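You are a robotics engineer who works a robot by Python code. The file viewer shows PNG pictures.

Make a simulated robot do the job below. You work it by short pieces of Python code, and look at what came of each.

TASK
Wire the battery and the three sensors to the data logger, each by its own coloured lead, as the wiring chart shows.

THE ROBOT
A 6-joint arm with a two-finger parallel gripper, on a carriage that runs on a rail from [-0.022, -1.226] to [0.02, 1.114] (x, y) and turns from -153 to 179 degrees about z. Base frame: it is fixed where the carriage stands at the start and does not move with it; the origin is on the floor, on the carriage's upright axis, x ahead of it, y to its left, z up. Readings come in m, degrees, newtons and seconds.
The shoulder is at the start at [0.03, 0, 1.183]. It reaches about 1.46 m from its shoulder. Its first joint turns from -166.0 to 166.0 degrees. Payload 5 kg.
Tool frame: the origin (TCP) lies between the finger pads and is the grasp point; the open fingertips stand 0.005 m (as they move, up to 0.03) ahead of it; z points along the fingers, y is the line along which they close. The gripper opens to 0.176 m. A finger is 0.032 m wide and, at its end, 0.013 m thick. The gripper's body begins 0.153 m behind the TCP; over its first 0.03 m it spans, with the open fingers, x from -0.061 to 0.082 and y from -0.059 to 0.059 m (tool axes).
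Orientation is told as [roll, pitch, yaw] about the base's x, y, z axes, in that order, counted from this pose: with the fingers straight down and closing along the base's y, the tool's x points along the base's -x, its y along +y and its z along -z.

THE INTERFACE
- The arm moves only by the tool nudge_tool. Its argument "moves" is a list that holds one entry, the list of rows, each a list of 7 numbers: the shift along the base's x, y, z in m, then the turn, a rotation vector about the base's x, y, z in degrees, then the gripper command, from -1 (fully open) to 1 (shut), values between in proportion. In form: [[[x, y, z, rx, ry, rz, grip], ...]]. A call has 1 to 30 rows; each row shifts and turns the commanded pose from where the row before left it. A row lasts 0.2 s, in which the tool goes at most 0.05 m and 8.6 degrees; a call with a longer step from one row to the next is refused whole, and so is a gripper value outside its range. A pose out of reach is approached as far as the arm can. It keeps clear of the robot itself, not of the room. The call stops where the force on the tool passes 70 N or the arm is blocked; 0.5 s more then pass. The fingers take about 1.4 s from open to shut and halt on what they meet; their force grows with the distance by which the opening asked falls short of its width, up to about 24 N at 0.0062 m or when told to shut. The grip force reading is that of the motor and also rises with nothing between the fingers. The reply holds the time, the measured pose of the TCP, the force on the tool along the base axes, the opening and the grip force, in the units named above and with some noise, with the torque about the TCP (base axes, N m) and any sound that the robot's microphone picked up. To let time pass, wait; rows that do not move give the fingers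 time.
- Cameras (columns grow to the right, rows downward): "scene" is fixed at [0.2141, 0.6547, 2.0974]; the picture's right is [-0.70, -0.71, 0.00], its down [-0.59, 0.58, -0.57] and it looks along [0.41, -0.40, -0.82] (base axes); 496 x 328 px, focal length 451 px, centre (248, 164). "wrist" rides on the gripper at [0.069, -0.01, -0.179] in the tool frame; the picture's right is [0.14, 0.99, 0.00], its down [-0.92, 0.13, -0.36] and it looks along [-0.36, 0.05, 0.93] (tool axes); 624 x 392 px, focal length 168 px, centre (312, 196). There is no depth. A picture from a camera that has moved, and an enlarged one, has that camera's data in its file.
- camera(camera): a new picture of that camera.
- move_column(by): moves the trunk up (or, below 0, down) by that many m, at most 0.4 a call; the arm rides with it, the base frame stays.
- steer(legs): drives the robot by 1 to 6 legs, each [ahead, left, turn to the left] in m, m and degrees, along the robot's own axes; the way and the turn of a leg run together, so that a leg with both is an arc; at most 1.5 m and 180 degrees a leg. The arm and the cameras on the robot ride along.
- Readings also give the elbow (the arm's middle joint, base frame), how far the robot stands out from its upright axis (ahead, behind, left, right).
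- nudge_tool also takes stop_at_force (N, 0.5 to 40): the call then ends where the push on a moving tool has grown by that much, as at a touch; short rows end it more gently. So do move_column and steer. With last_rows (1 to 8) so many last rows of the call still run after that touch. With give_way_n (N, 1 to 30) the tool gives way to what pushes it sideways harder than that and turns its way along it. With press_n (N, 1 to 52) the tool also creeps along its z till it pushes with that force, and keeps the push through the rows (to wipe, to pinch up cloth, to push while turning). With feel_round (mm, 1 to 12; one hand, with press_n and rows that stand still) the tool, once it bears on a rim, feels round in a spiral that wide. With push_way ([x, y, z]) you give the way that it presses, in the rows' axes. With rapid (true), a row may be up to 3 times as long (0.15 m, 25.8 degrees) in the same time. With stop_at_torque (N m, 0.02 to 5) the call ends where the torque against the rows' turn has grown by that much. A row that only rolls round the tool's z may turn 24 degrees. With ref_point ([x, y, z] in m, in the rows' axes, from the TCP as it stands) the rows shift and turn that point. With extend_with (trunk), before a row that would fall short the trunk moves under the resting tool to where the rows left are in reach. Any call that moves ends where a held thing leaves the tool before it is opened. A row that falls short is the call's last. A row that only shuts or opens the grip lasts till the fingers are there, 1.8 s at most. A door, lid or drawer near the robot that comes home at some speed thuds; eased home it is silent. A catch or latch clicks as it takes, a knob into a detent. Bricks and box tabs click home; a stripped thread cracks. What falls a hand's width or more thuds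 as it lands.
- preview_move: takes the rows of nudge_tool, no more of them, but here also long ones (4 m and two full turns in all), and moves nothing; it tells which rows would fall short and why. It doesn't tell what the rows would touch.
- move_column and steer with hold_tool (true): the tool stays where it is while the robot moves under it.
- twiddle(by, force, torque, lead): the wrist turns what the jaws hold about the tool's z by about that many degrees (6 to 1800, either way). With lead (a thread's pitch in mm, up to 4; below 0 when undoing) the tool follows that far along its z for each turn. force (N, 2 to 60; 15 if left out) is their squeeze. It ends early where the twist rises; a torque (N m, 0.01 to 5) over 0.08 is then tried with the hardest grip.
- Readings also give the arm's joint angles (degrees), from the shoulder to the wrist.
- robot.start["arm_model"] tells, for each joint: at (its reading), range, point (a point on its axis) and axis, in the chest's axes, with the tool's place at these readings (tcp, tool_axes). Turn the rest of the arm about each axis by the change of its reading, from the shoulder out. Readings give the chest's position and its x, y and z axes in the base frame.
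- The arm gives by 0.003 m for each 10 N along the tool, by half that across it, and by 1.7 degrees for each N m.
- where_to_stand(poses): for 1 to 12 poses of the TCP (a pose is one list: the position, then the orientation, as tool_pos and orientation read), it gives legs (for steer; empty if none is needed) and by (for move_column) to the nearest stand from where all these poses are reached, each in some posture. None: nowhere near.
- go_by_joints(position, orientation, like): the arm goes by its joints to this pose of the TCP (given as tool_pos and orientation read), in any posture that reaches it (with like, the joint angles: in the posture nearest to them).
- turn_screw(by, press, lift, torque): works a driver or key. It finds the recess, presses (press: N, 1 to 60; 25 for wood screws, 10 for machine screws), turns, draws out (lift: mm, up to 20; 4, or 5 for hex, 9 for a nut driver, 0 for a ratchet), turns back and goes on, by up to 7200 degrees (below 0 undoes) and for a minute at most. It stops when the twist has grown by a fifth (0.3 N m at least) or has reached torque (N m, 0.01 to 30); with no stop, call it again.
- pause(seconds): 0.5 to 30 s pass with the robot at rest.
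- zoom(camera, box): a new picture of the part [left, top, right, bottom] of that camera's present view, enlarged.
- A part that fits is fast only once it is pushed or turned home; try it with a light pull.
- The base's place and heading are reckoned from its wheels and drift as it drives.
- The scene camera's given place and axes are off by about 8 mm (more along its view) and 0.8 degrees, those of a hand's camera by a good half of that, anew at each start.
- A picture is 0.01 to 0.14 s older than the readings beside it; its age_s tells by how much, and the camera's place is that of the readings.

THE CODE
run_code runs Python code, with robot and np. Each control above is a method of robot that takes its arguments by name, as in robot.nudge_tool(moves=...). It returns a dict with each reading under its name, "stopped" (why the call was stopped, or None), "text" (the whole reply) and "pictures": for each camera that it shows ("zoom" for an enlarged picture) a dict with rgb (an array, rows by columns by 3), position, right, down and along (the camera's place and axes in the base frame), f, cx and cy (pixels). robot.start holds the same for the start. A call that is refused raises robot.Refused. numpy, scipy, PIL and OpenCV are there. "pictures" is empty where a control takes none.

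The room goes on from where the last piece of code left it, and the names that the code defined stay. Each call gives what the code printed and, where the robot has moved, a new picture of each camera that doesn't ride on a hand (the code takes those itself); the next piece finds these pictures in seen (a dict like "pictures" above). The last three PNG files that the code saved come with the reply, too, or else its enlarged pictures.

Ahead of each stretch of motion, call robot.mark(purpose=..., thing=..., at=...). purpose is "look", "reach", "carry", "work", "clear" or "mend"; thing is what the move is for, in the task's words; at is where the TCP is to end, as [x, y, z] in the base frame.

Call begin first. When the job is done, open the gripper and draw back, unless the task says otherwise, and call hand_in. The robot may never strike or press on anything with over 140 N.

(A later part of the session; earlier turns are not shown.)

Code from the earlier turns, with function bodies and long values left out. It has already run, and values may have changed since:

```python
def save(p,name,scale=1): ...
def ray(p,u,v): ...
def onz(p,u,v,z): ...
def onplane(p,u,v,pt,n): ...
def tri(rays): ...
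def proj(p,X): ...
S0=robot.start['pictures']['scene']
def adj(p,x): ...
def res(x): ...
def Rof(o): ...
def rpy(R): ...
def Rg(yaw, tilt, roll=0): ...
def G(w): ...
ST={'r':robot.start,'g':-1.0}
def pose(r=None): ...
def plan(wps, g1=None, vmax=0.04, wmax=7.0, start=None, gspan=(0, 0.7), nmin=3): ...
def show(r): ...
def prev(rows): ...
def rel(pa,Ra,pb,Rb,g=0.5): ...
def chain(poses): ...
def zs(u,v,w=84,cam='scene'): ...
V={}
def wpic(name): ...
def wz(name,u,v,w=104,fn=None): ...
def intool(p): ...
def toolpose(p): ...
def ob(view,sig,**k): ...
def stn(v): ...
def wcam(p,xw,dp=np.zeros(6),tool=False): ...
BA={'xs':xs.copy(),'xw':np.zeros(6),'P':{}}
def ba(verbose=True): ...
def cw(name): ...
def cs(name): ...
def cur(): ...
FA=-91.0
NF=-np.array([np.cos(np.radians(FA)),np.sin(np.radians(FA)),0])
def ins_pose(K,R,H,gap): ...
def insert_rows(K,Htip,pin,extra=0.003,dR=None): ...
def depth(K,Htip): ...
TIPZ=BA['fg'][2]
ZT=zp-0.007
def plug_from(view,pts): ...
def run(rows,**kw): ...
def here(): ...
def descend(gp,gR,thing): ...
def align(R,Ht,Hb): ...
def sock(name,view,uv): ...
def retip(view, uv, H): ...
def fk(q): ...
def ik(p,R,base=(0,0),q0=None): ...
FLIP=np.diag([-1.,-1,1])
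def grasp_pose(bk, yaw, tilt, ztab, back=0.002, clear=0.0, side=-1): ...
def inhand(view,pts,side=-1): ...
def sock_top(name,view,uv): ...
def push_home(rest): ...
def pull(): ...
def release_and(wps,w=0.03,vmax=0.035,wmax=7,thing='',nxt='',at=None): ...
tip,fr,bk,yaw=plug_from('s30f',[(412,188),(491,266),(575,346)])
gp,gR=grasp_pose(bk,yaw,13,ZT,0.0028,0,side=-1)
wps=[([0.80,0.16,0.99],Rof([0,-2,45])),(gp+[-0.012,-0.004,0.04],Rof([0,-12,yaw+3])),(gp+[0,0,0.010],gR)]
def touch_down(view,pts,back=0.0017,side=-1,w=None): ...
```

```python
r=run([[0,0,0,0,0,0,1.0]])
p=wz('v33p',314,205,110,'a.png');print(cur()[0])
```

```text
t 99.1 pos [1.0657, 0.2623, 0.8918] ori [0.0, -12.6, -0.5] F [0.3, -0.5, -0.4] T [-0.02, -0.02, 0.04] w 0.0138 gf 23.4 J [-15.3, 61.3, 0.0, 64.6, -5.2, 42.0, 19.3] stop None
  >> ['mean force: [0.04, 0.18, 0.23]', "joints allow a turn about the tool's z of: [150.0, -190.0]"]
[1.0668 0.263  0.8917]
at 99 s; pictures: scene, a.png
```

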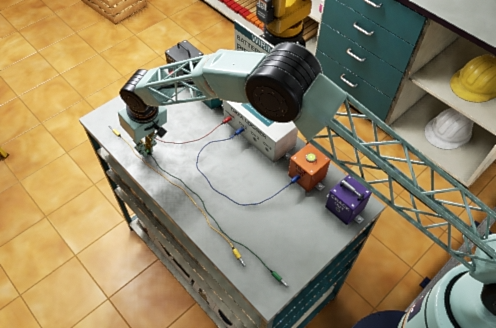

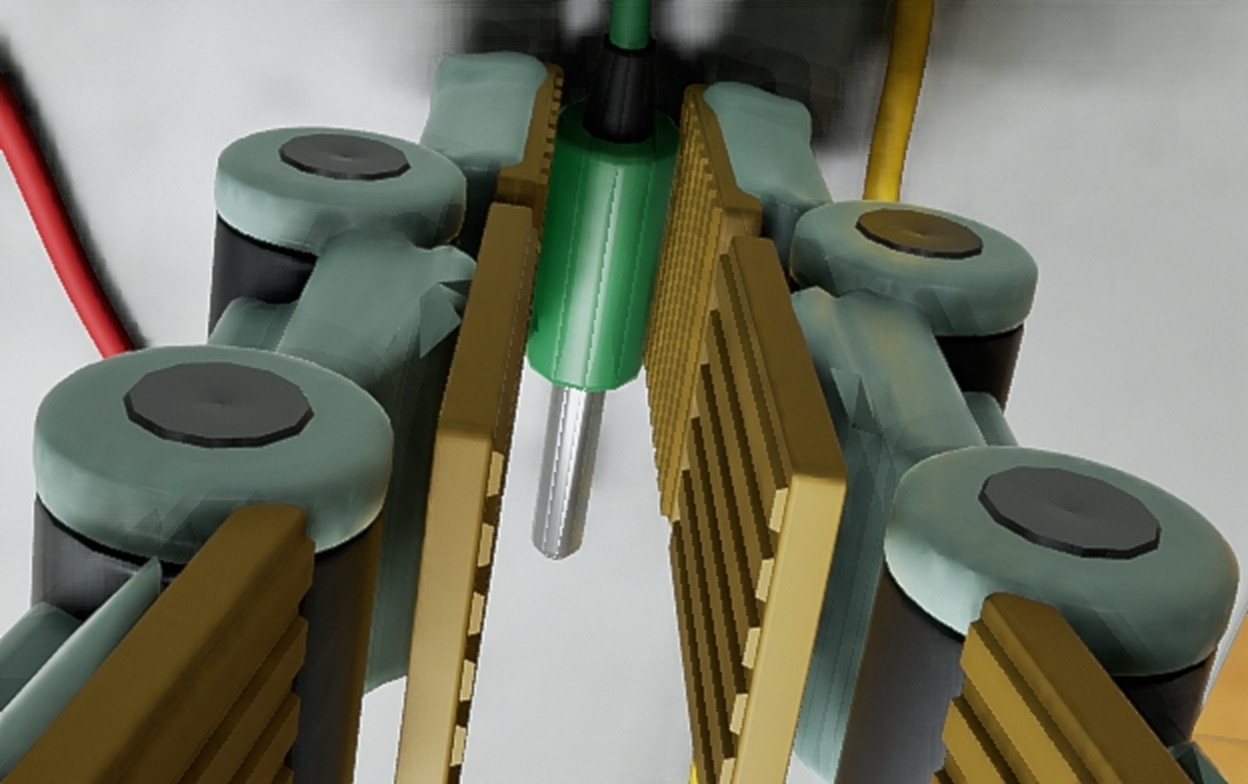

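```python
Ht,Hf,Hb=inhand('v33p',[(556,547),(585,357),(616,134)],-1)
K=BA['P']['K_ch2'];Ri=align(Rg(FA,12.7),Ht,Hb);pi_,_=ins_pose(K,Ri,Ht,0.018);print(pi_,rpy(Ri))
robot.mark(purpose='carry',thing='green lead, to CH 2',at=[float(x) for x in pi_])
rows=plan([([1.052,0.25,0.932],Rg(-5,12.7)),([0.93,0.15,0.968],Rg(-50,12.7)),([0.848,0.085,0.945],Rg(-85,12.7)),(pi_,Ri)],start=here(),vmax=0.026,wmax=7);print(len(rows))
r=run(rows);depth(K,Ht)
p=wz('v34p',314,210,110,'a.png');print(proj(cw('v34p'),K)*2,proj(wcam(V['v34p'],BA['xw'],tool=True),Ht)*2)
```

```text
in tool [-0.0462  0.0006  0.0351] [-0.0179  0.0002  0.0287] [ 0.0107 -0.0004  0.0223] pin 0.029 body 0.0293 skew 1.0 tilt 12.7
[0.8372 0.0554 0.9293] [ -0.0001 -12.6894 -92.0168]
17
t 103.1 pos [0.8372, 0.0548, 0.9283] ori [0.1, -12.6, -92.3] F [-0.3, -0.3, -0.6] T [-0.02, 0.03, 0.0] w 0.0138 gf 23.9 J [-9.0, 46.2, 0.0, 96.6, -19.0, 41.4, 116.0] stop None
  >> ["joints allow a turn about the tool's z of: [50.0, -280.0]"]
pin depth -0.0171 lateral [-0.0002  0.     -0.0013] rpy [ -0.224  -12.7363 -92.4058]
[543.582  597.9341] [556.  490.4]
at 103 s; pictures: scene, a.png
```

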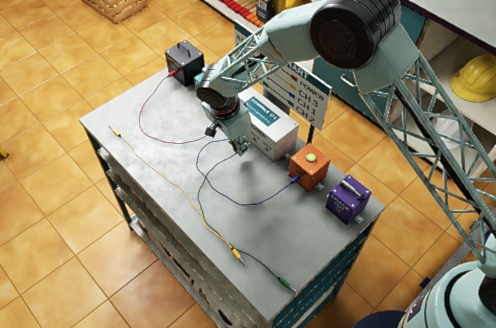

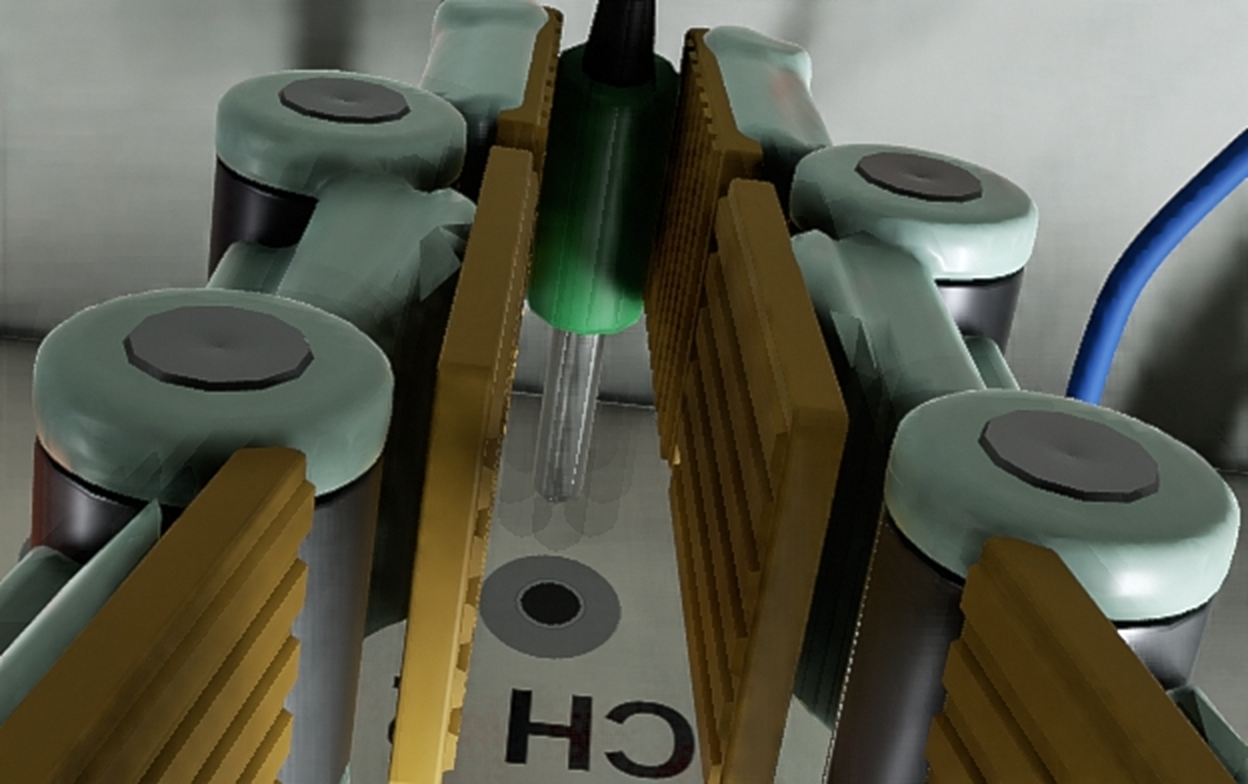

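```python
Ka=sock('ch2','v34p',(550,604));Kb=sock_top('ch2','v34p',(550,604));K=(Ka+Kb)/2;Ht=retip('v34p',(558,490),Ht)
robot.mark(purpose='work',thing='green lead, plug into CH 2',at=[float(x) for x in ins_pose(K,cur()[1],Hf,0)[0]])
r=run(insert_rows(K,Ht,0.029,extra=0.003),stop_at_force=8);depth(K,Ht)
p=wz('v35p',314,210,110,'a.png')
```

```text
socket [ 0.8365 -0.0154  0.9061] map [ 0.8357 -0.0154  0.9052]
socket [ 0.8366 -0.0165  0.905 ] map [ 0.8357 -0.0154  0.9052]
tip moved in hand [0.0001 0.0002 0.    ]
gap 0.0177 lateral [ 0.0009 -0.      0.0017]
t 106.9 pos [0.8376, 0.018, 0.9297] ori [0.0, -12.6, -92.0] F [0.8, 2.3, -0.9] T [0.12, -0.01, 0.09] w 0.0138 gf 23.6 J [-6.4, 45.8, 0.0, 97.3, -19.3, 40.4, 113.5] stop stopped in row 16: the force on the tool changed by as much as was asked; the commanded pose now lies on the row's line, as far along as the tool got
  >> ["joints allow a turn about the tool's z of: [60.0, -280.0]", "stopped in row 16: the force on the tool changed by as much as was asked; the commanded pose now lies on the row's line, as far along as the tool got"]
pin depth 0.0191 lateral [-0.0005  0.     -0.0008] rpy [  0.0654 -12.4297 -92.1894]
at 107 s; pictures: scene, a.png
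```

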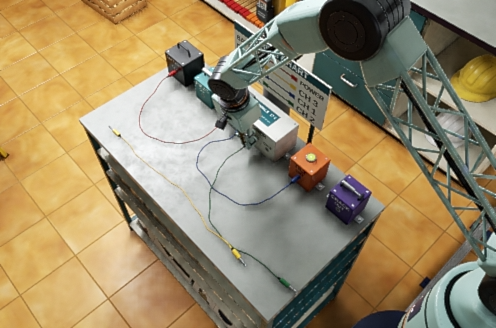

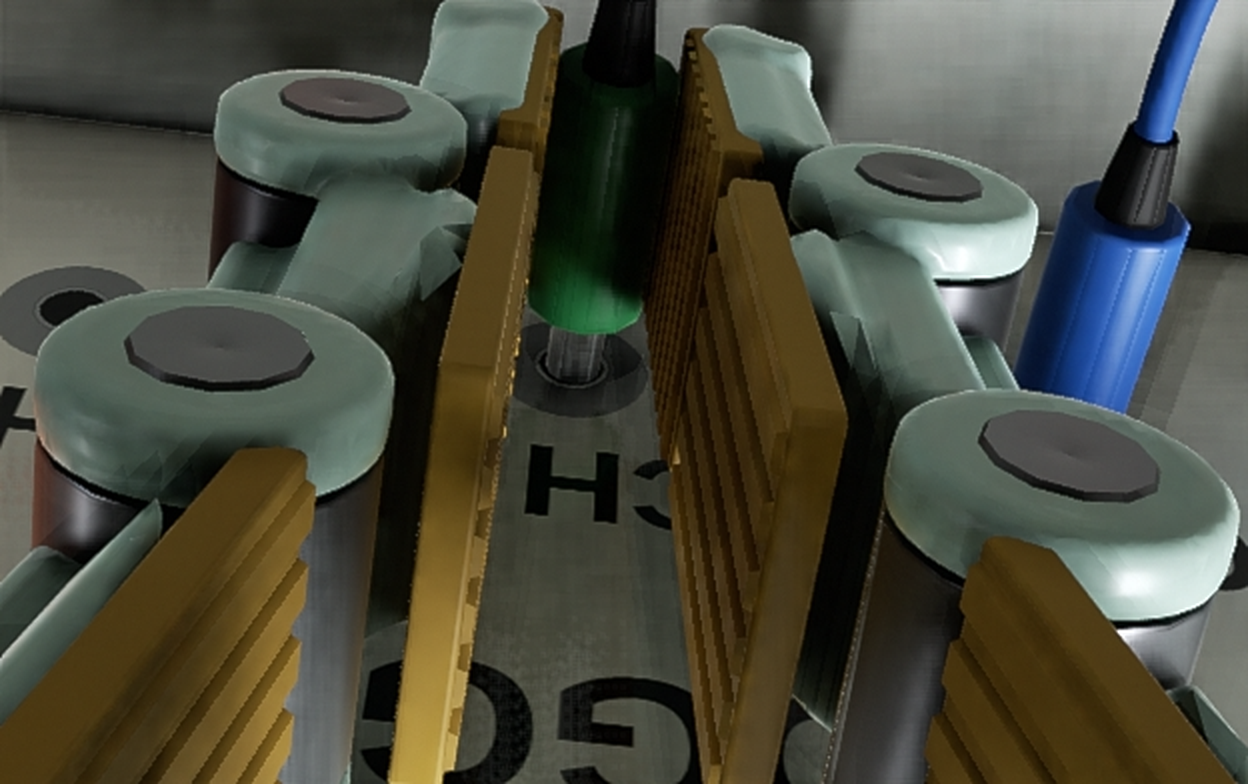

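```python
r=push_home(0.0105)
if 'snap' in r['text']: r=pull()
V['s36g']=zs(284,282,70);save(V['s36g'],'a.png',2)
V['s36w']=zs(240,235,150);save(V['s36w'],'b.png',2)
```

```text
t 109.1 pos [0.8377, 0.008, 0.93] ori [0.0, -12.1, -92.0] F [-1.4, 16.1, -1.2] T [0.37, 0.03, 0.06] w 0.0138 gf 23.9 J [-5.4, 45.6, 0.0, 97.5, -18.9, 40.0, 112.2] stop None
  >> ["joints allow a turn about the tool's z of: [60.0, -280.0]", 'heard: snap']
pin depth 0.029 lateral [-0.0006  0.     -0.0003] rpy [ -0.0446 -12.0778 -92.1032]
t 110.0 pos [0.8378, 0.0083, 0.9295] ori [-0.2, -12.9, -92.2] F [1.8, -8.2, -2.1] T [-0.07, 0.01, 0.07] w 0.0138 gf 23.6 J [-5.8, 45.8, 0.0, 97.4, -19.9, 40.4, 113.5] stop None
  >> ['mean force: [0.71, -5.61, -2.6]', "joints allow a turn about the tool's z of: [60.0, -280.0]"]
pin depth 0.0284 lateral [-0.0006  0.     -0.0012] rpy [  0.0037 -12.8019 -92.2026]
at 110 s; pictures: scene, a.png, b.png
```

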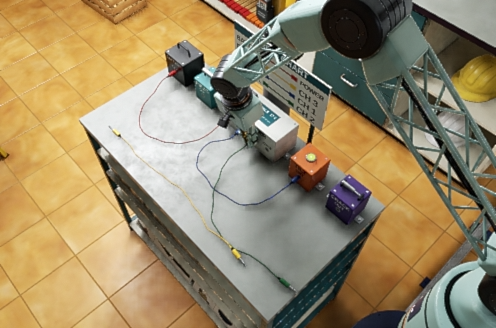

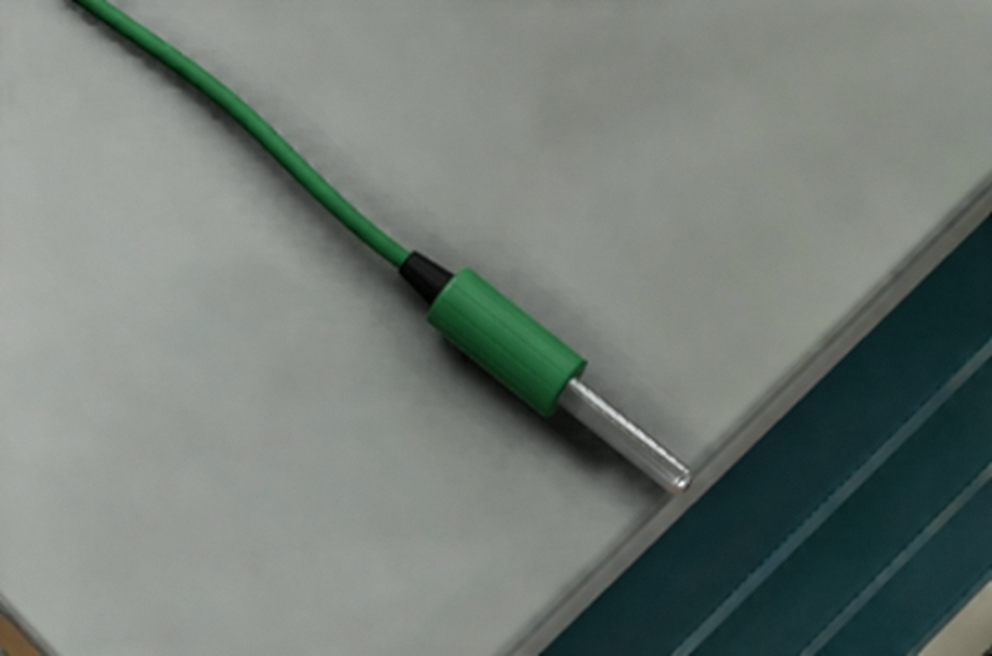

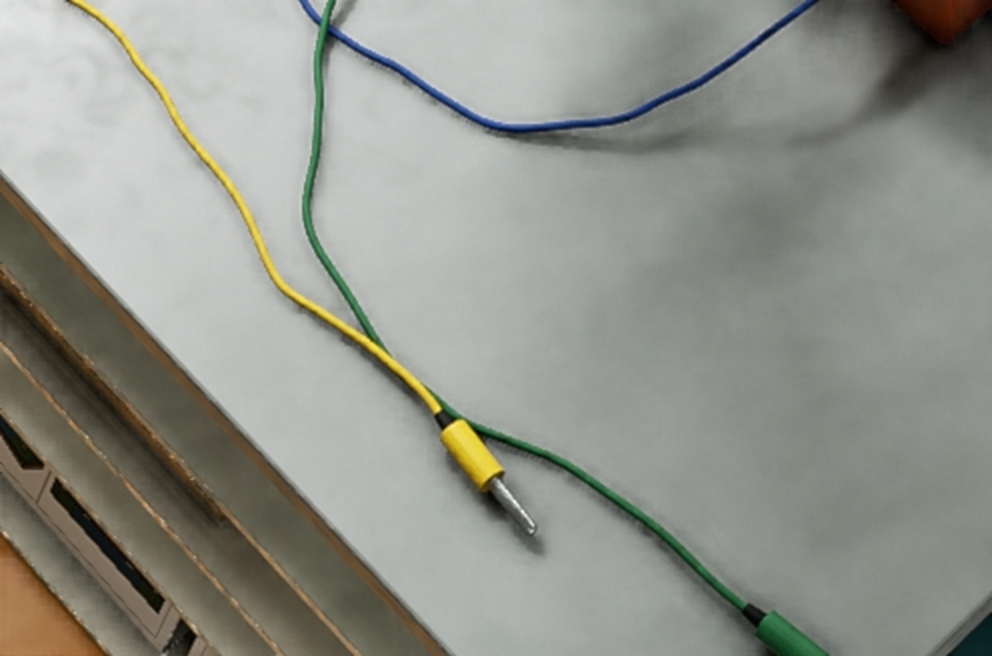

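```python
tip,fr,bk,yaw=plug_from('s36g',[(684,482),(567,390),(451,296)])
gp,gR=grasp_pose(bk,yaw,10,ZT,0.0033,0,side=1);print(gp,rpy(gR))
wps=[([0.64,0.15,0.985],Rof([0,0,-42])),(gp+[0.012,-0.005,0.04],Rof([0,9,rpy(gR)[2]-3])),(gp+[0,0,0.010],gR)]
r=release_and(wps,thing='green lead',nxt='green lead, other plug',at=gp)
print(cur()[0]);p=wz('v37p',317,176,120,'a.png');print([proj(cw('v37p'),X)*2 for X in (tip,fr,bk)])
```

```text
tip [0.3924 0.2566 0.8681] front [0.4208 0.2595 0.8681] back [0.4498 0.2621 0.8681] pin 0.0286 body 0.0291 yaw -174.5
[0.4422 0.2614 0.8914] [ 0.     10.      5.5144]
t 111.7 pos [0.8373, 0.0069, 0.9295] ori [0.0, -13.1, -91.9] F [0.6, -0.3, 0.0] T [0.02, 0.0, 0.01] w 0.0297 gf 0.1 J [-5.8, 45.8, 0.0, 97.4, -20.3, 40.4, 113.8] stop None
  >> ['mean force: [0.27, 0.37, 0.03]', "joints allow a turn about the tool's z of: [60.0, -280.0]"]
18 rows
t 115.7 pos [0.444, 0.2627, 0.9016] ori [-0.1, 10.1, 5.2] F [0.3, 0.8, -0.6] T [-0.03, 0.03, 0.01] w 0.0297 gf 0.1 J [-29.8, 35.7, 0.0, 134.2, 11.8, 19.8, 13.1] stop None
  >> ["joints allow a turn about the tool's z of: [160.0, -180.0]"]
[0.4414 0.2641 0.9017]
[array([602.0695, 149.9207]), array([571.6936, 389.1682]), array([538.6612, 620.5644])]
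at 116 s; pictures: scene, a.png
```

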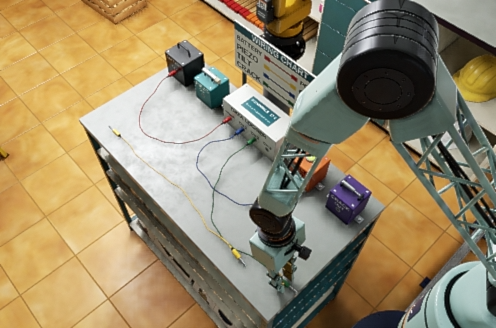

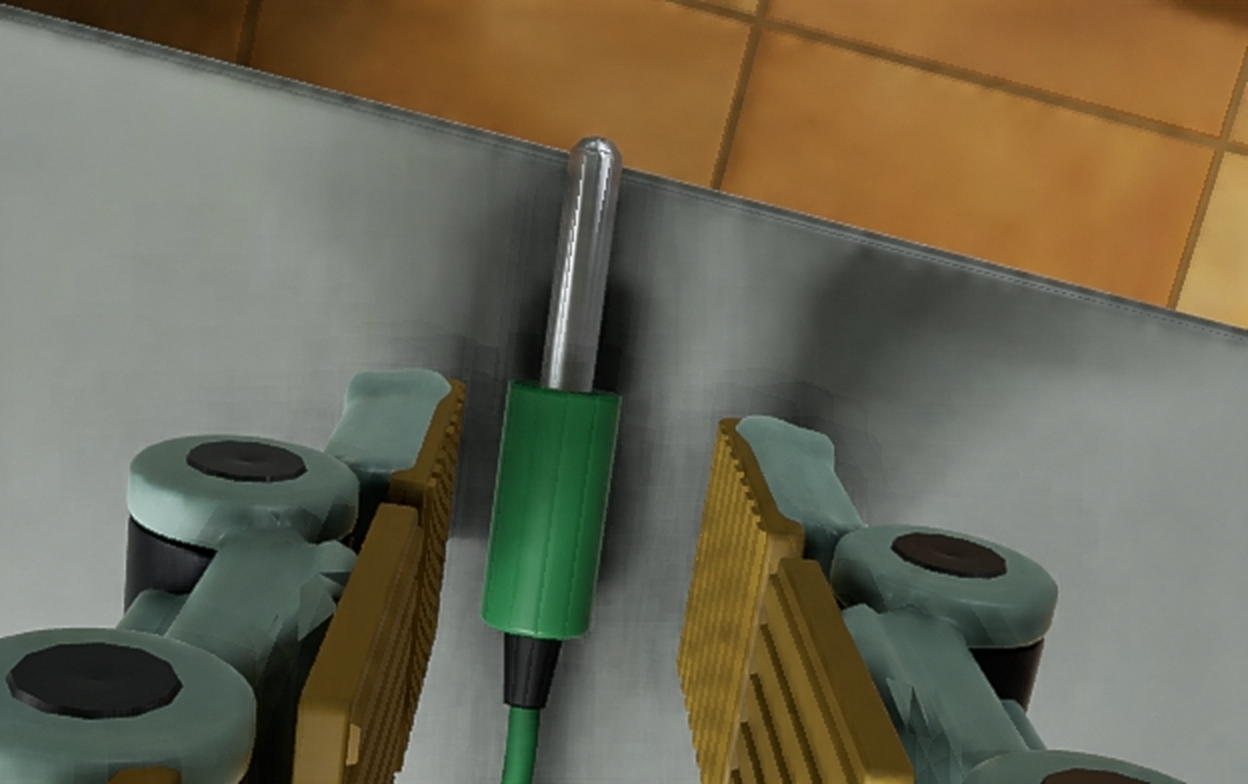

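```python
r=touch_down('v37p',[(598,138),(566,389),(535,624)],back=0.0032,side=1)
if r['stopped']: r=run([[0,0,0,0,0,0,1.0]])
p=wz('v38p',317,176,120,'a.png');print(cur()[0])
```

```text
tip [0.3912 0.2558 0.8681] front [0.4209 0.2589 0.8681] back [0.4503 0.2618 0.8681] pin 0.0299 body 0.0295 yaw -174.2
shift [ 0.0013 -0.0029 -0.0103] yaw error 0.6
t 118.2 pos [0.4439, 0.2583, 0.8914] ori [-0.1, 10.1, 5.2] F [-0.3, 0.5, 1.6] T [0.02, -0.01, 0.0] w 0.0297 gf 0.0 J [-29.3, 36.7, 0.0, 134.4, 12.4, 18.6, 12.0] stop stopped in row 10: the force on the tool changed by as much as was asked; the commanded pose now lies on the row's line, as far along as the tool got
  >> ["joints allow a turn about the tool's z of: [160.0, -180.0]", "stopped in row 10: the force on the tool changed by as much as was asked; the commanded pose now lies on the row's line, as far along as the tool got"]
[0.4435 0.2594 0.8913]
t 118.9 pos [0.4438, 0.2584, 0.8913] ori [-0.1, 10.1, 5.2] F [-0.3, -0.4, 0.1] T [-0.04, 0.01, 0.03] w 0.014 gf 23.9 J [-29.3, 36.7, 0.0, 134.4, 12.4, 18.6, 12.0] stop None
  >> ['mean force: [0.06, -0.07, 0.2]', "joints allow a turn about the tool's z of: [160.0, -180.0]"]
[0.4435 0.2594 0.8912]
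at 119 s; pictures: scene, a.png
```

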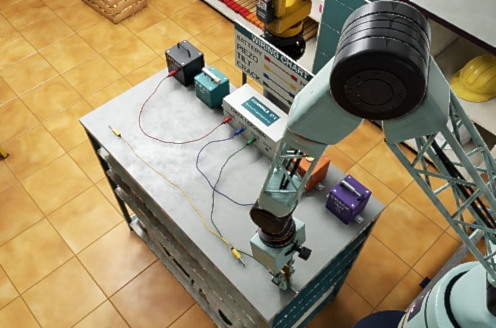

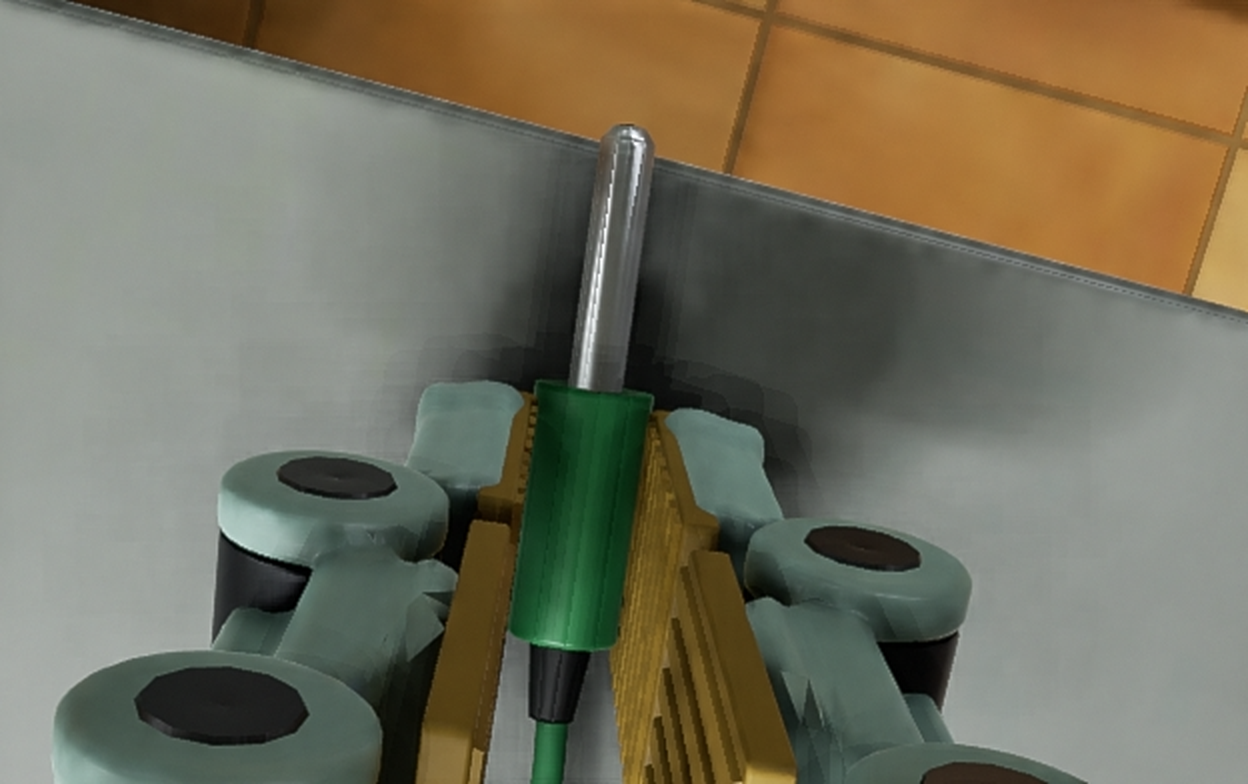

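```python
Ht,Hf,Hb=inhand('v38p',[(629,125),(594,389),(563,637)],1)
K=BA['P']['K_crack'];Ri=align(Rg(FA,10)@FLIP,Ht,Hb);pi_,_=ins_pose(K,Ri,Ht,0.018);print(pi_,rpy(Ri))
robot.mark(purpose='carry',thing='green lead, to CRACK',at=[float(x) for x in pi_])
rows=plan([([0.452,0.24,0.925],Rg(-167,10)@FLIP),([0.472,0.12,0.938],Rg(-113,10)@FLIP),(pi_,Ri)],start=here(),vmax=0.02,wmax=6);print(len(rows))
pv=robot.preview_move(moves=[rows])['text'];print(pv)
if 'every row' in pv:
    r=run(rows);depth(K,Ht)
    p=wz('v39p',317,165,130,'a.png');print(proj(cw('v39p'),K)*2,proj(wcam(V['v39p'],BA['xw'],tool=True),Ht)*2)
```

```text
in tool [ 0.047  -0.0007  0.0323] [ 0.0175 -0.0004  0.0271] [-0.0117  0.0001  0.0219] pin 0.03 body 0.0297 skew -0.8 tilt 10.1
[0.4753 0.0612 0.9287] [-0.0005 10.0645 88.2081]
17
every row is in reach
t 122.8 pos [0.4745, 0.0605, 0.9306] ori [-0.1, 10.2, 88.1] F [-0.5, 0.1, 0.6] T [0.0, -0.01, 0.01] w 0.014 gf 23.6 J [-14.9, 30.4, 0.0, 143.5, -47.4, 13.2, -26.3] stop None
  >> ["joints allow a turn about the tool's z of: [200.0, -150.0]"]
pin depth -0.0178 lateral [-0.0009  0.      0.0013] rpy [-0.0382 10.1533 87.9136]
[639.6828 100.3892] [628.6264 251.0463]
at 123 s; pictures: scene, a.png
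```

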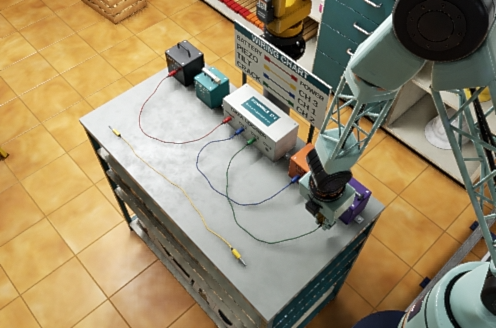

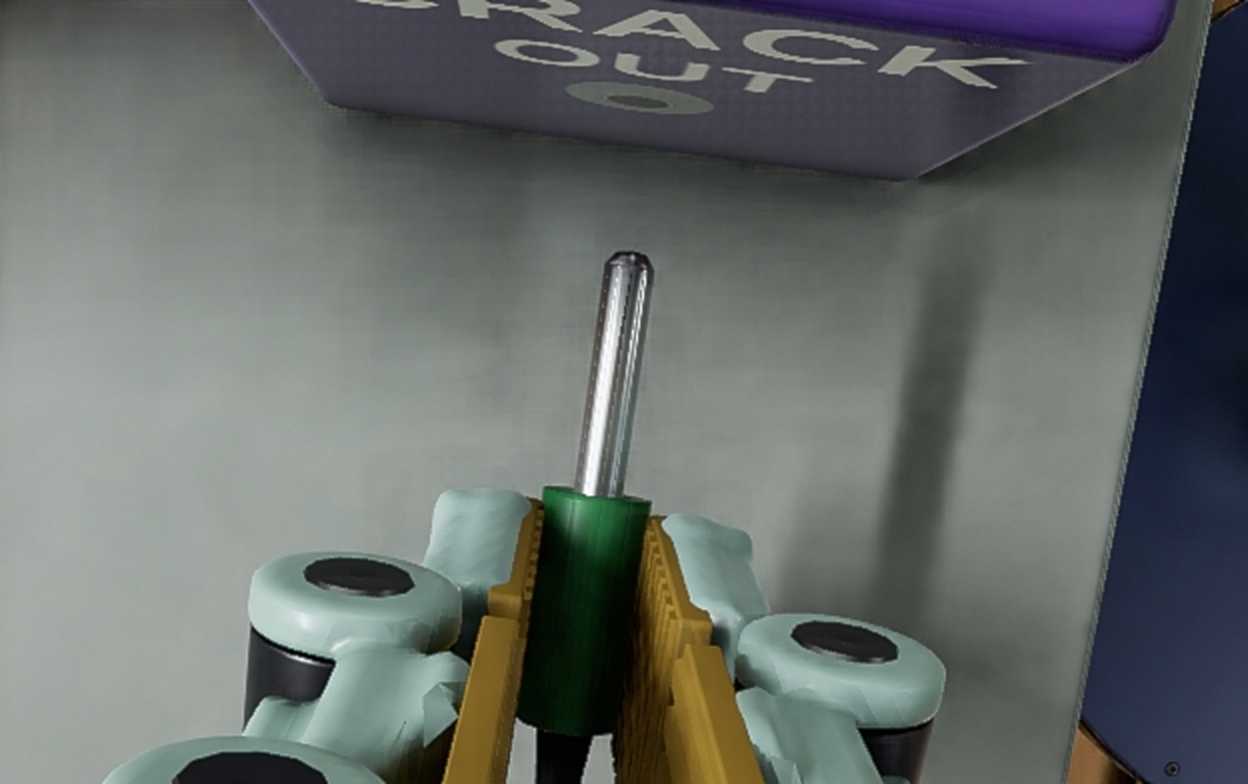

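```python
K=sock_top('crack','v39p',(638,99));Ht=retip('v39p',(630,251),Ht)
robot.mark(purpose='work',thing='green lead, plug into CRACK',at=[float(x) for x in ins_pose(K,cur()[1],Hf,0)[0]])
def dep():
    t,R=cur();return float(-(t+R@Ht-K)@NF)
r=run(insert_rows(K,Ht,0.030,extra=0.003),stop_at_force=8);depth(K,Ht)
if dep()>0.012 and 'snap' not in r['text']: r=push_home(0.029-dep())
if 'snap' in r['text']: r=pull()
V['s40y']=zs(238,255,70);save(V['s40y'],'a.png',2)
V['s40w']=zs(235,190,260);save(V['s40w'],'b.png',2)
```

```text
socket [ 0.4742 -0.009   0.9048] map [ 0.474  -0.0088  0.9051]
tip moved in hand [ 0.      0.0002 -0.    ]
gap 0.0179 lateral [ 0.0012 -0.     -0.0016]
t 125.2 pos [0.4773, 0.0395, 0.927] ori [-0.1, 10.3, 88.0] F [-0.3, 1.0, 0.8] T [-0.08, 0.03, -0.08] w 0.014 gf 23.7 J [-12.5, 30.6, 0.0, 143.8, -50.8, 12.9, -25.2] stop stopped in row 10: the force on the tool changed by as much as was asked; the commanded pose now lies on the row's line, as far along as the tool got
  >> ["joints allow a turn about the tool's z of: [200.0, -150.0]", "stopped in row 10: the force on the tool changed by as much as was asked; the commanded pose now lies on the row's line, as far along as the tool got"]
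pin depth 0.0033 lateral [-0.0006  0.     -0.0005] rpy [-0.0134 10.4287 87.899 ]
at 125 s; pictures: scene, a.png, b.png
```

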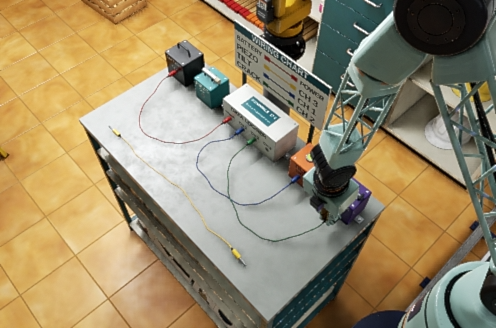

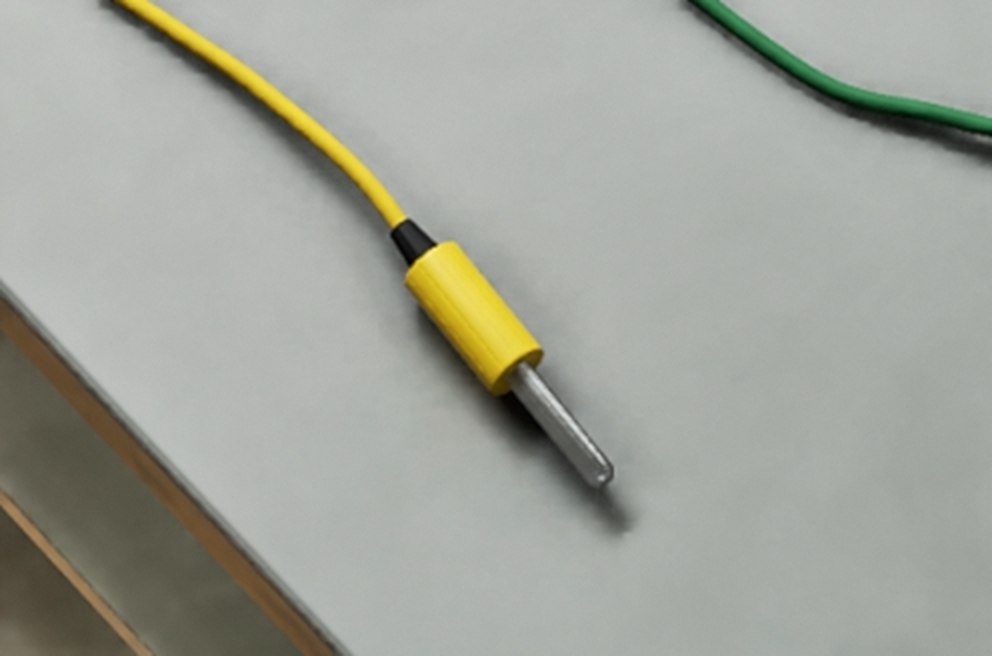

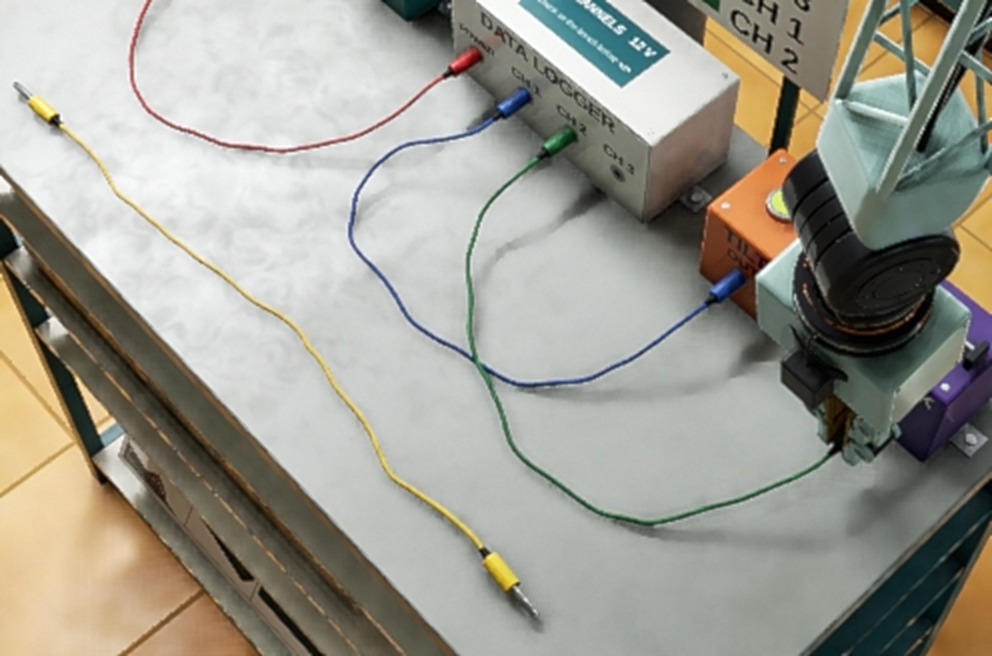

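```python
p=wz('v40p',317,165,104,'a.png');print(proj(cw('v40p'),K)*2,proj(wcam(V['v40p'],BA['xw'],tool=True),Ht)*2,proj(wcam(V['v40p'],BA['xw'],tool=True),Hf)*2);print(cur()[0],rpy(ST['R']))
```

```text
[621.584 248.844] [631.4296 215.9221] [589.3635 520.3414]
[0.4749 0.0399 0.9276] [-0.0005 10.0645 88.2081]
at 125 s; pictures: a.png
```

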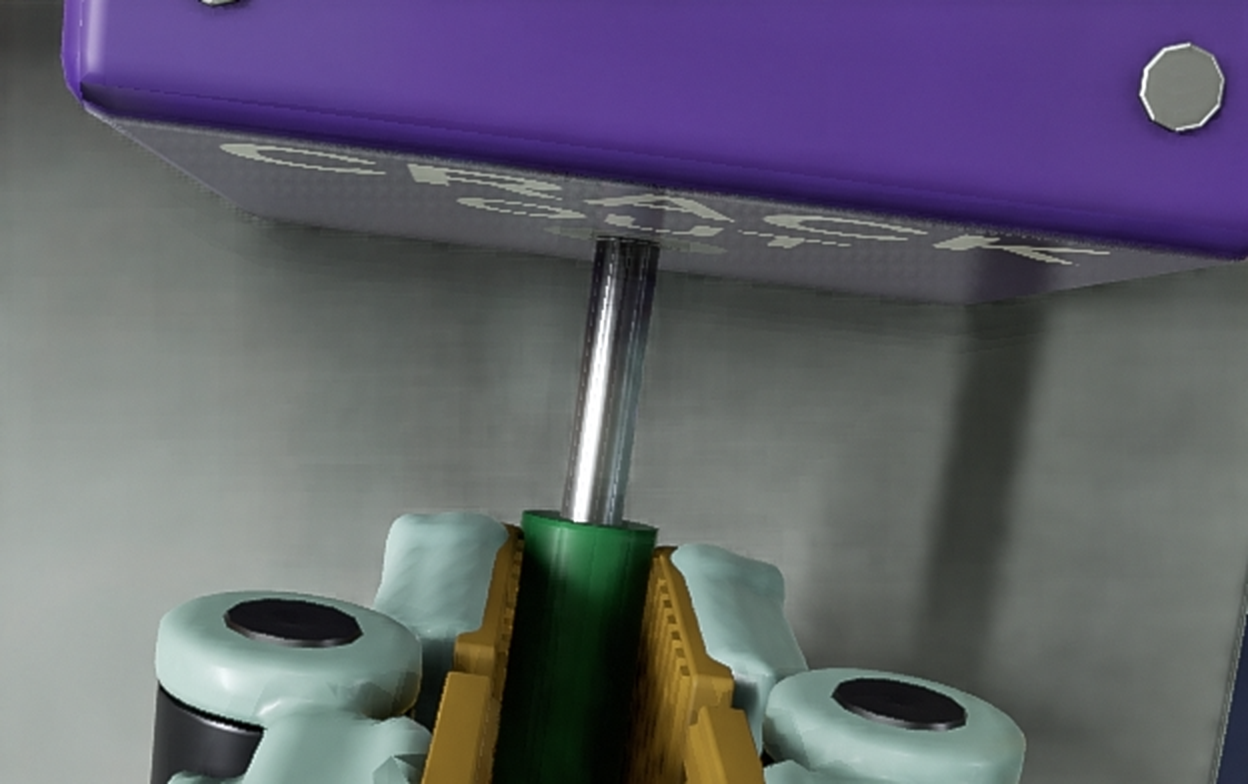

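```python
rows=[[-0.0005,0,0.0008,0,0,0,1.0],[-0.0004,-0.0005,0.0006,0,0,0,1.0]]+[[*map(float,-NF*0.0015),0,0,0,1.0]]*3+[[*map(float,-NF*0.003),0,0,0,1.0]]*6
r=run(rows,stop_at_force=8);depth(K,Ht)
p=wz('v41p',317,176,120,'a.png')
```

```text
t 127.9 pos [0.4756, 0.0224, 0.929] ori [0.0, 9.8, 88.2] F [-1.1, -2.6, -1.3] T [-0.03, -0.05, 0.01] w 0.014 gf 23.6 J [-10.3, 30.3, 0.0, 144.5, -53.6, 12.0, -24.7] stop stopped in row 11: the force on the tool changed by as much as was asked; the commanded pose now lies on the row's line, as far along as the tool got
  >> ["joints allow a turn about the tool's z of: [200.0, -150.0]", "stopped in row 11: the force on the tool changed by as much as was asked; the commanded pose now lies on the row's line, as far along as the tool got"]
pin depth 0.0181 lateral [ 0.0001 -0.     -0.0001] rpy [-0.1548  9.748  87.9752]
at 128 s; pictures: scene, a.png
```

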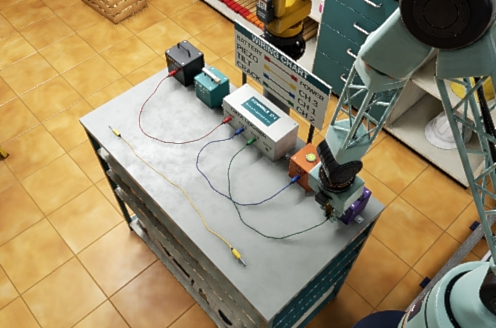

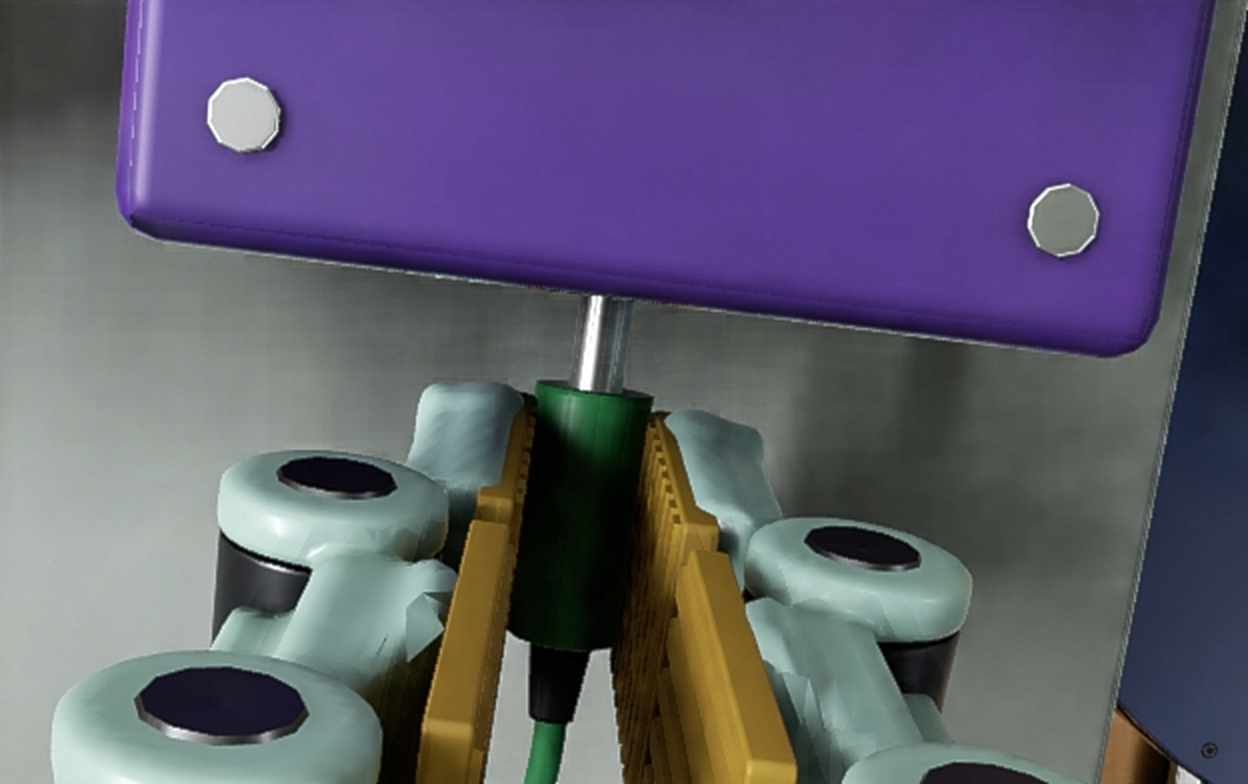

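```python
r=push_home(0.0115)
if 'snap' in r['text']: r=pull()
V['s42y']=zs(238,255,70);save(V['s42y'],'a.png',2)
```

```text
t 130.2 pos [0.4749, 0.0121, 0.9284] ori [-0.1, 9.6, 88.3] F [0.3, 12.4, 0.3] T [0.37, -0.02, 0.04] w 0.014 gf 23.5 J [-8.6, 30.2, 0.0, 144.8, -55.2, 11.6, -24.7] stop None
  >> ["joints allow a turn about the tool's z of: [200.0, -150.0]", 'heard: snap']
pin depth 0.0306 lateral [-0.      0.     -0.0007] rpy [-0.2399  9.5728 88.1358]
t 131.1 pos [0.4753, 0.0117, 0.9291] ori [0.0, 10.6, 88.1] F [-1.9, -12.9, -0.9] T [-0.14, -0.01, 0.02] w 0.014 gf 23.3 J [-9.6, 30.4, 0.0, 144.5, -55.7, 12.7, -23.4] stop None
  >> ['mean force: [-0.65, -12.2, -0.66]', "joints allow a turn about the tool's z of: [200.0, -150.0]"]
pin depth 0.0287 lateral [-0.0024  0.      0.0013] rpy [ 0.0531 10.6958 88.1106]
at 131 s; pictures: scene, a.png
```

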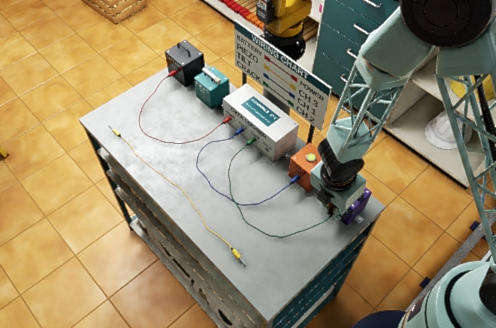

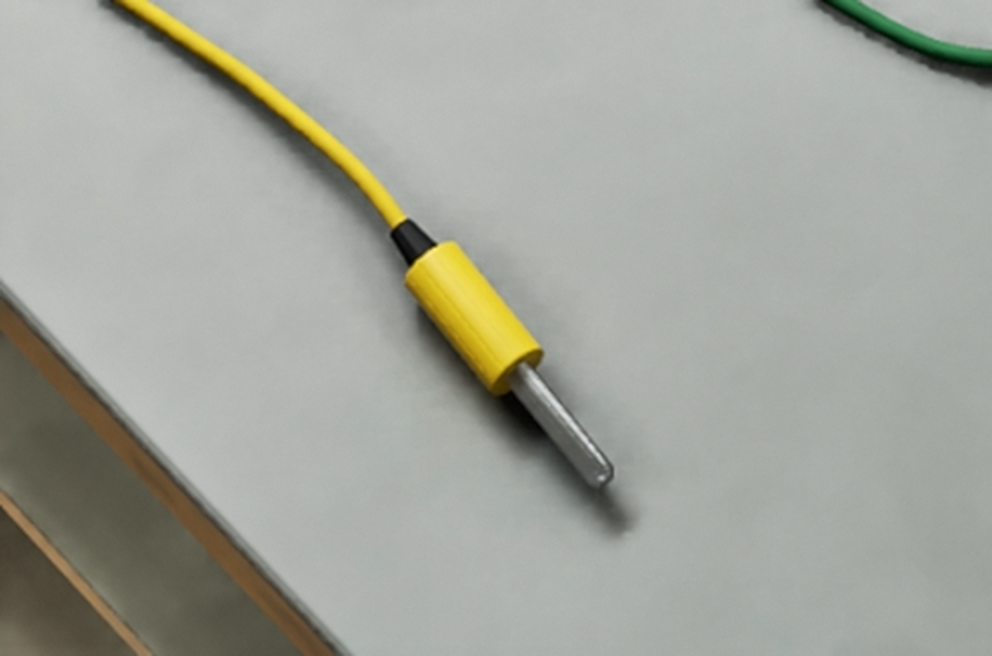

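```python
def pull(k=0.00025):
    F=ST['r']['ft_force'][1];d=0.0026+F*k
    r=run([[*map(float,NF*d/2),0,0,0,1.0]]*2+[[0,0,0,0,0,0,1.0]]*2);depth(K,Ht);return r
tip,fr,bk,yaw=plug_from('s42y',[(605,481),(517,372),(431,264)])
gp,gR=grasp_pose(bk,yaw,10,ZT,0.0033,0,side=1);print(gp,rpy(gR))
wps=[([0.535,0.16,0.985],Rof([0,10,40])),(gp+[-0.002,-0.01,0.04],Rof([0,10,rpy(gR)[2]+4])),(gp+[0,0,0.010],gR)]
r=release_and(wps,thing='green lead',nxt='yellow lead, near plug',at=gp,vmax=0.03,wmax=6.5)
print(cur()[0]);p=wz('v43p',317,176,120,'a.png');print([proj(cw('v43p'),X)*2 for X in (tip,fr,bk)])
u,v=proj(adj(S0,BA['xs']),BA['P']['K_crack']);save(zs(u,v,60),'b.png',2)
```

```text
tip [0.548  0.3047 0.8681] front [0.5772 0.3014 0.8681] back [0.6066 0.2978 0.8681] pin 0.0294 body 0.0296 yaw 173.3
[0.5991 0.2987 0.8914] [ 0.     10.     -6.6695]
t 132.6 pos [0.4752, 0.0117, 0.9292] ori [0.1, 10.4, 88.3] F [0.2, -0.3, 0.3] T [-0.02, 0.0, -0.03] w 0.0299 gf 0.1 J [-9.4, 30.4, 0.0, 144.6, -55.8, 12.5, -23.6] stop None
  >> ['mean force: [0.17, 0.35, 0.32]', "joints allow a turn about the tool's z of: [200.0, -150.0]"]
19 rows
t 136.8 pos [0.6033, 0.2994, 0.9012] ori [0.1, 10.0, -6.8] F [-0.4, 0.3, -0.5] T [0.04, -0.05, -0.03] w 0.0299 gf 0.0 J [-24.8, 41.4, 0.0, 114.7, 9.8, 32.7, 23.0] stop None
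  >> ["joints allow a turn about the tool's z of: [150.0, -190.0]"]
[0.6022 0.2999 0.9013]
[array([617.3351, 108.1593]), array([583.9224, 357.0146]), array([550.4906, 594.2476])]
at 137 s; pictures: scene, a.png, b.png
```

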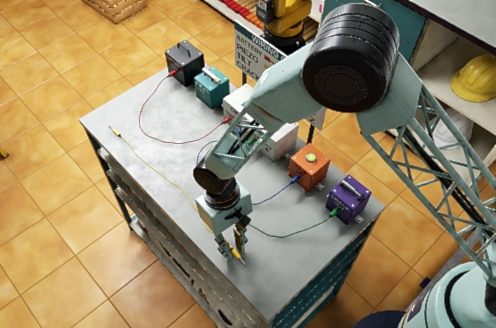

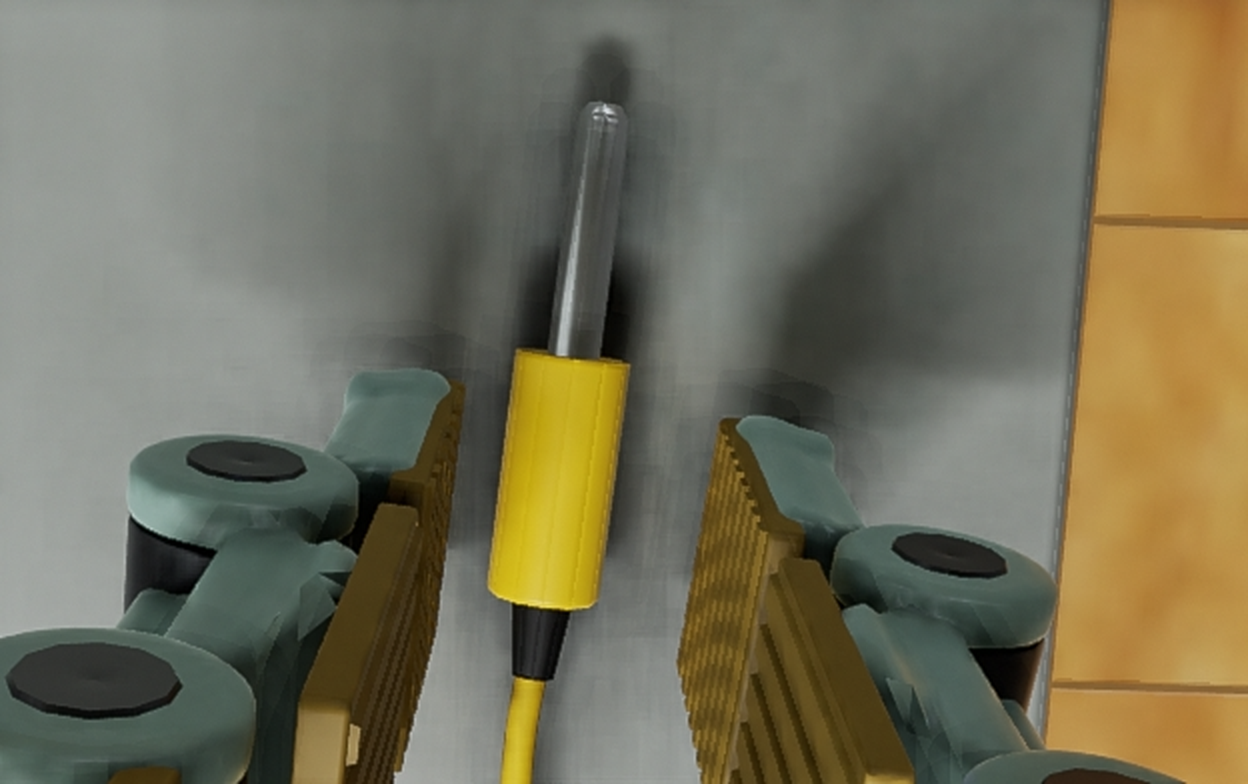

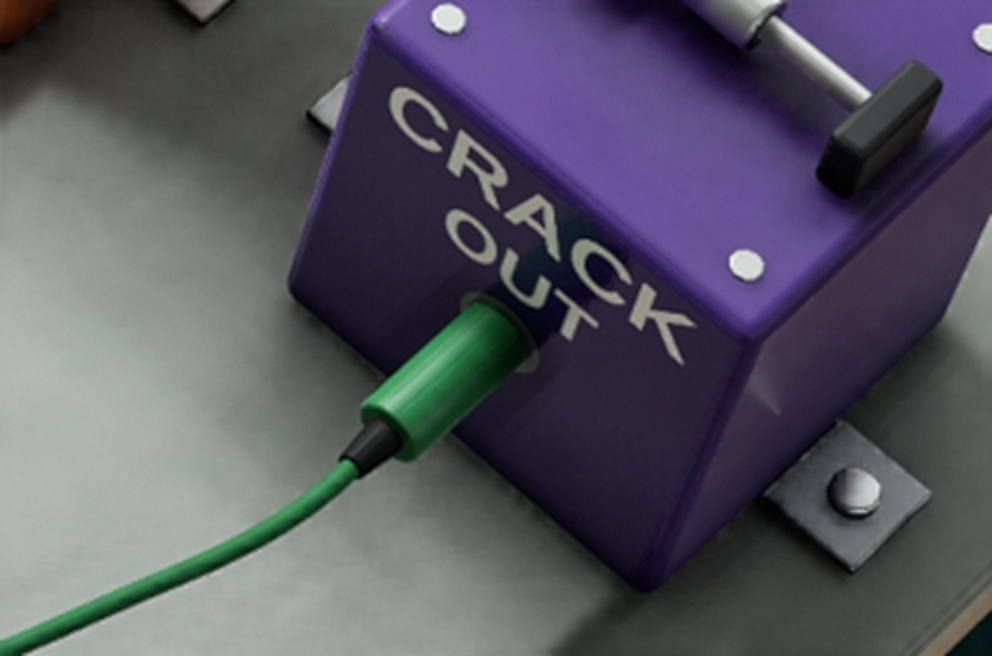

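```python
r=touch_down('v43p',[(605,102),(573,357),(542,595)],back=0.0032,side=1)
if r['stopped']: r=run([[0,0,0,0,0,0,1.0]])
p=wz('v44p',317,176,120,'a.png');print(cur()[0])
```

```text
tip [0.5473 0.3032 0.8681] front [0.5773 0.3    0.8681] back [0.6067 0.2968 0.8681] pin 0.0301 body 0.0297 yaw 173.8
shift [-0.0031 -0.0023 -0.0099] yaw error 0.7
t 138.8 pos [0.6008, 0.2966, 0.892] ori [0.1, 10.0, -6.8] F [-1.0, 0.3, 0.7] T [-0.03, 0.01, -0.02] w 0.0299 gf 0.0 J [-24.7, 41.9, 0.0, 115.4, 10.1, 31.6, 22.5] stop stopped in row 7: the force on the tool changed by as much as was asked; the commanded pose now lies on the row's line, as far along as the tool got
  >> ["joints allow a turn about the tool's z of: [150.0, -190.0]", "stopped in row 7: the force on the tool changed by as much as was asked; the commanded pose now lies on the row's line, as far along as the tool got"]
[0.5985 0.2972 0.8914]
t 139.6 pos [0.6008, 0.2966, 0.8919] ori [0.1, 10.0, -6.8] F [-0.4, -0.5, -0.4] T [0.0, -0.01, 0.04] w 0.0143 gf 23.6 J [-24.7, 41.9, 0.0, 115.4, 10.1, 31.5, 22.5] stop None
  >> ['mean force: [-0.13, -0.06, 0.33]', "joints allow a turn about the tool's z of: [150.0, -190.0]"]
[0.5986 0.2971 0.8914]
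at 140 s; pictures: scene, a.png
```

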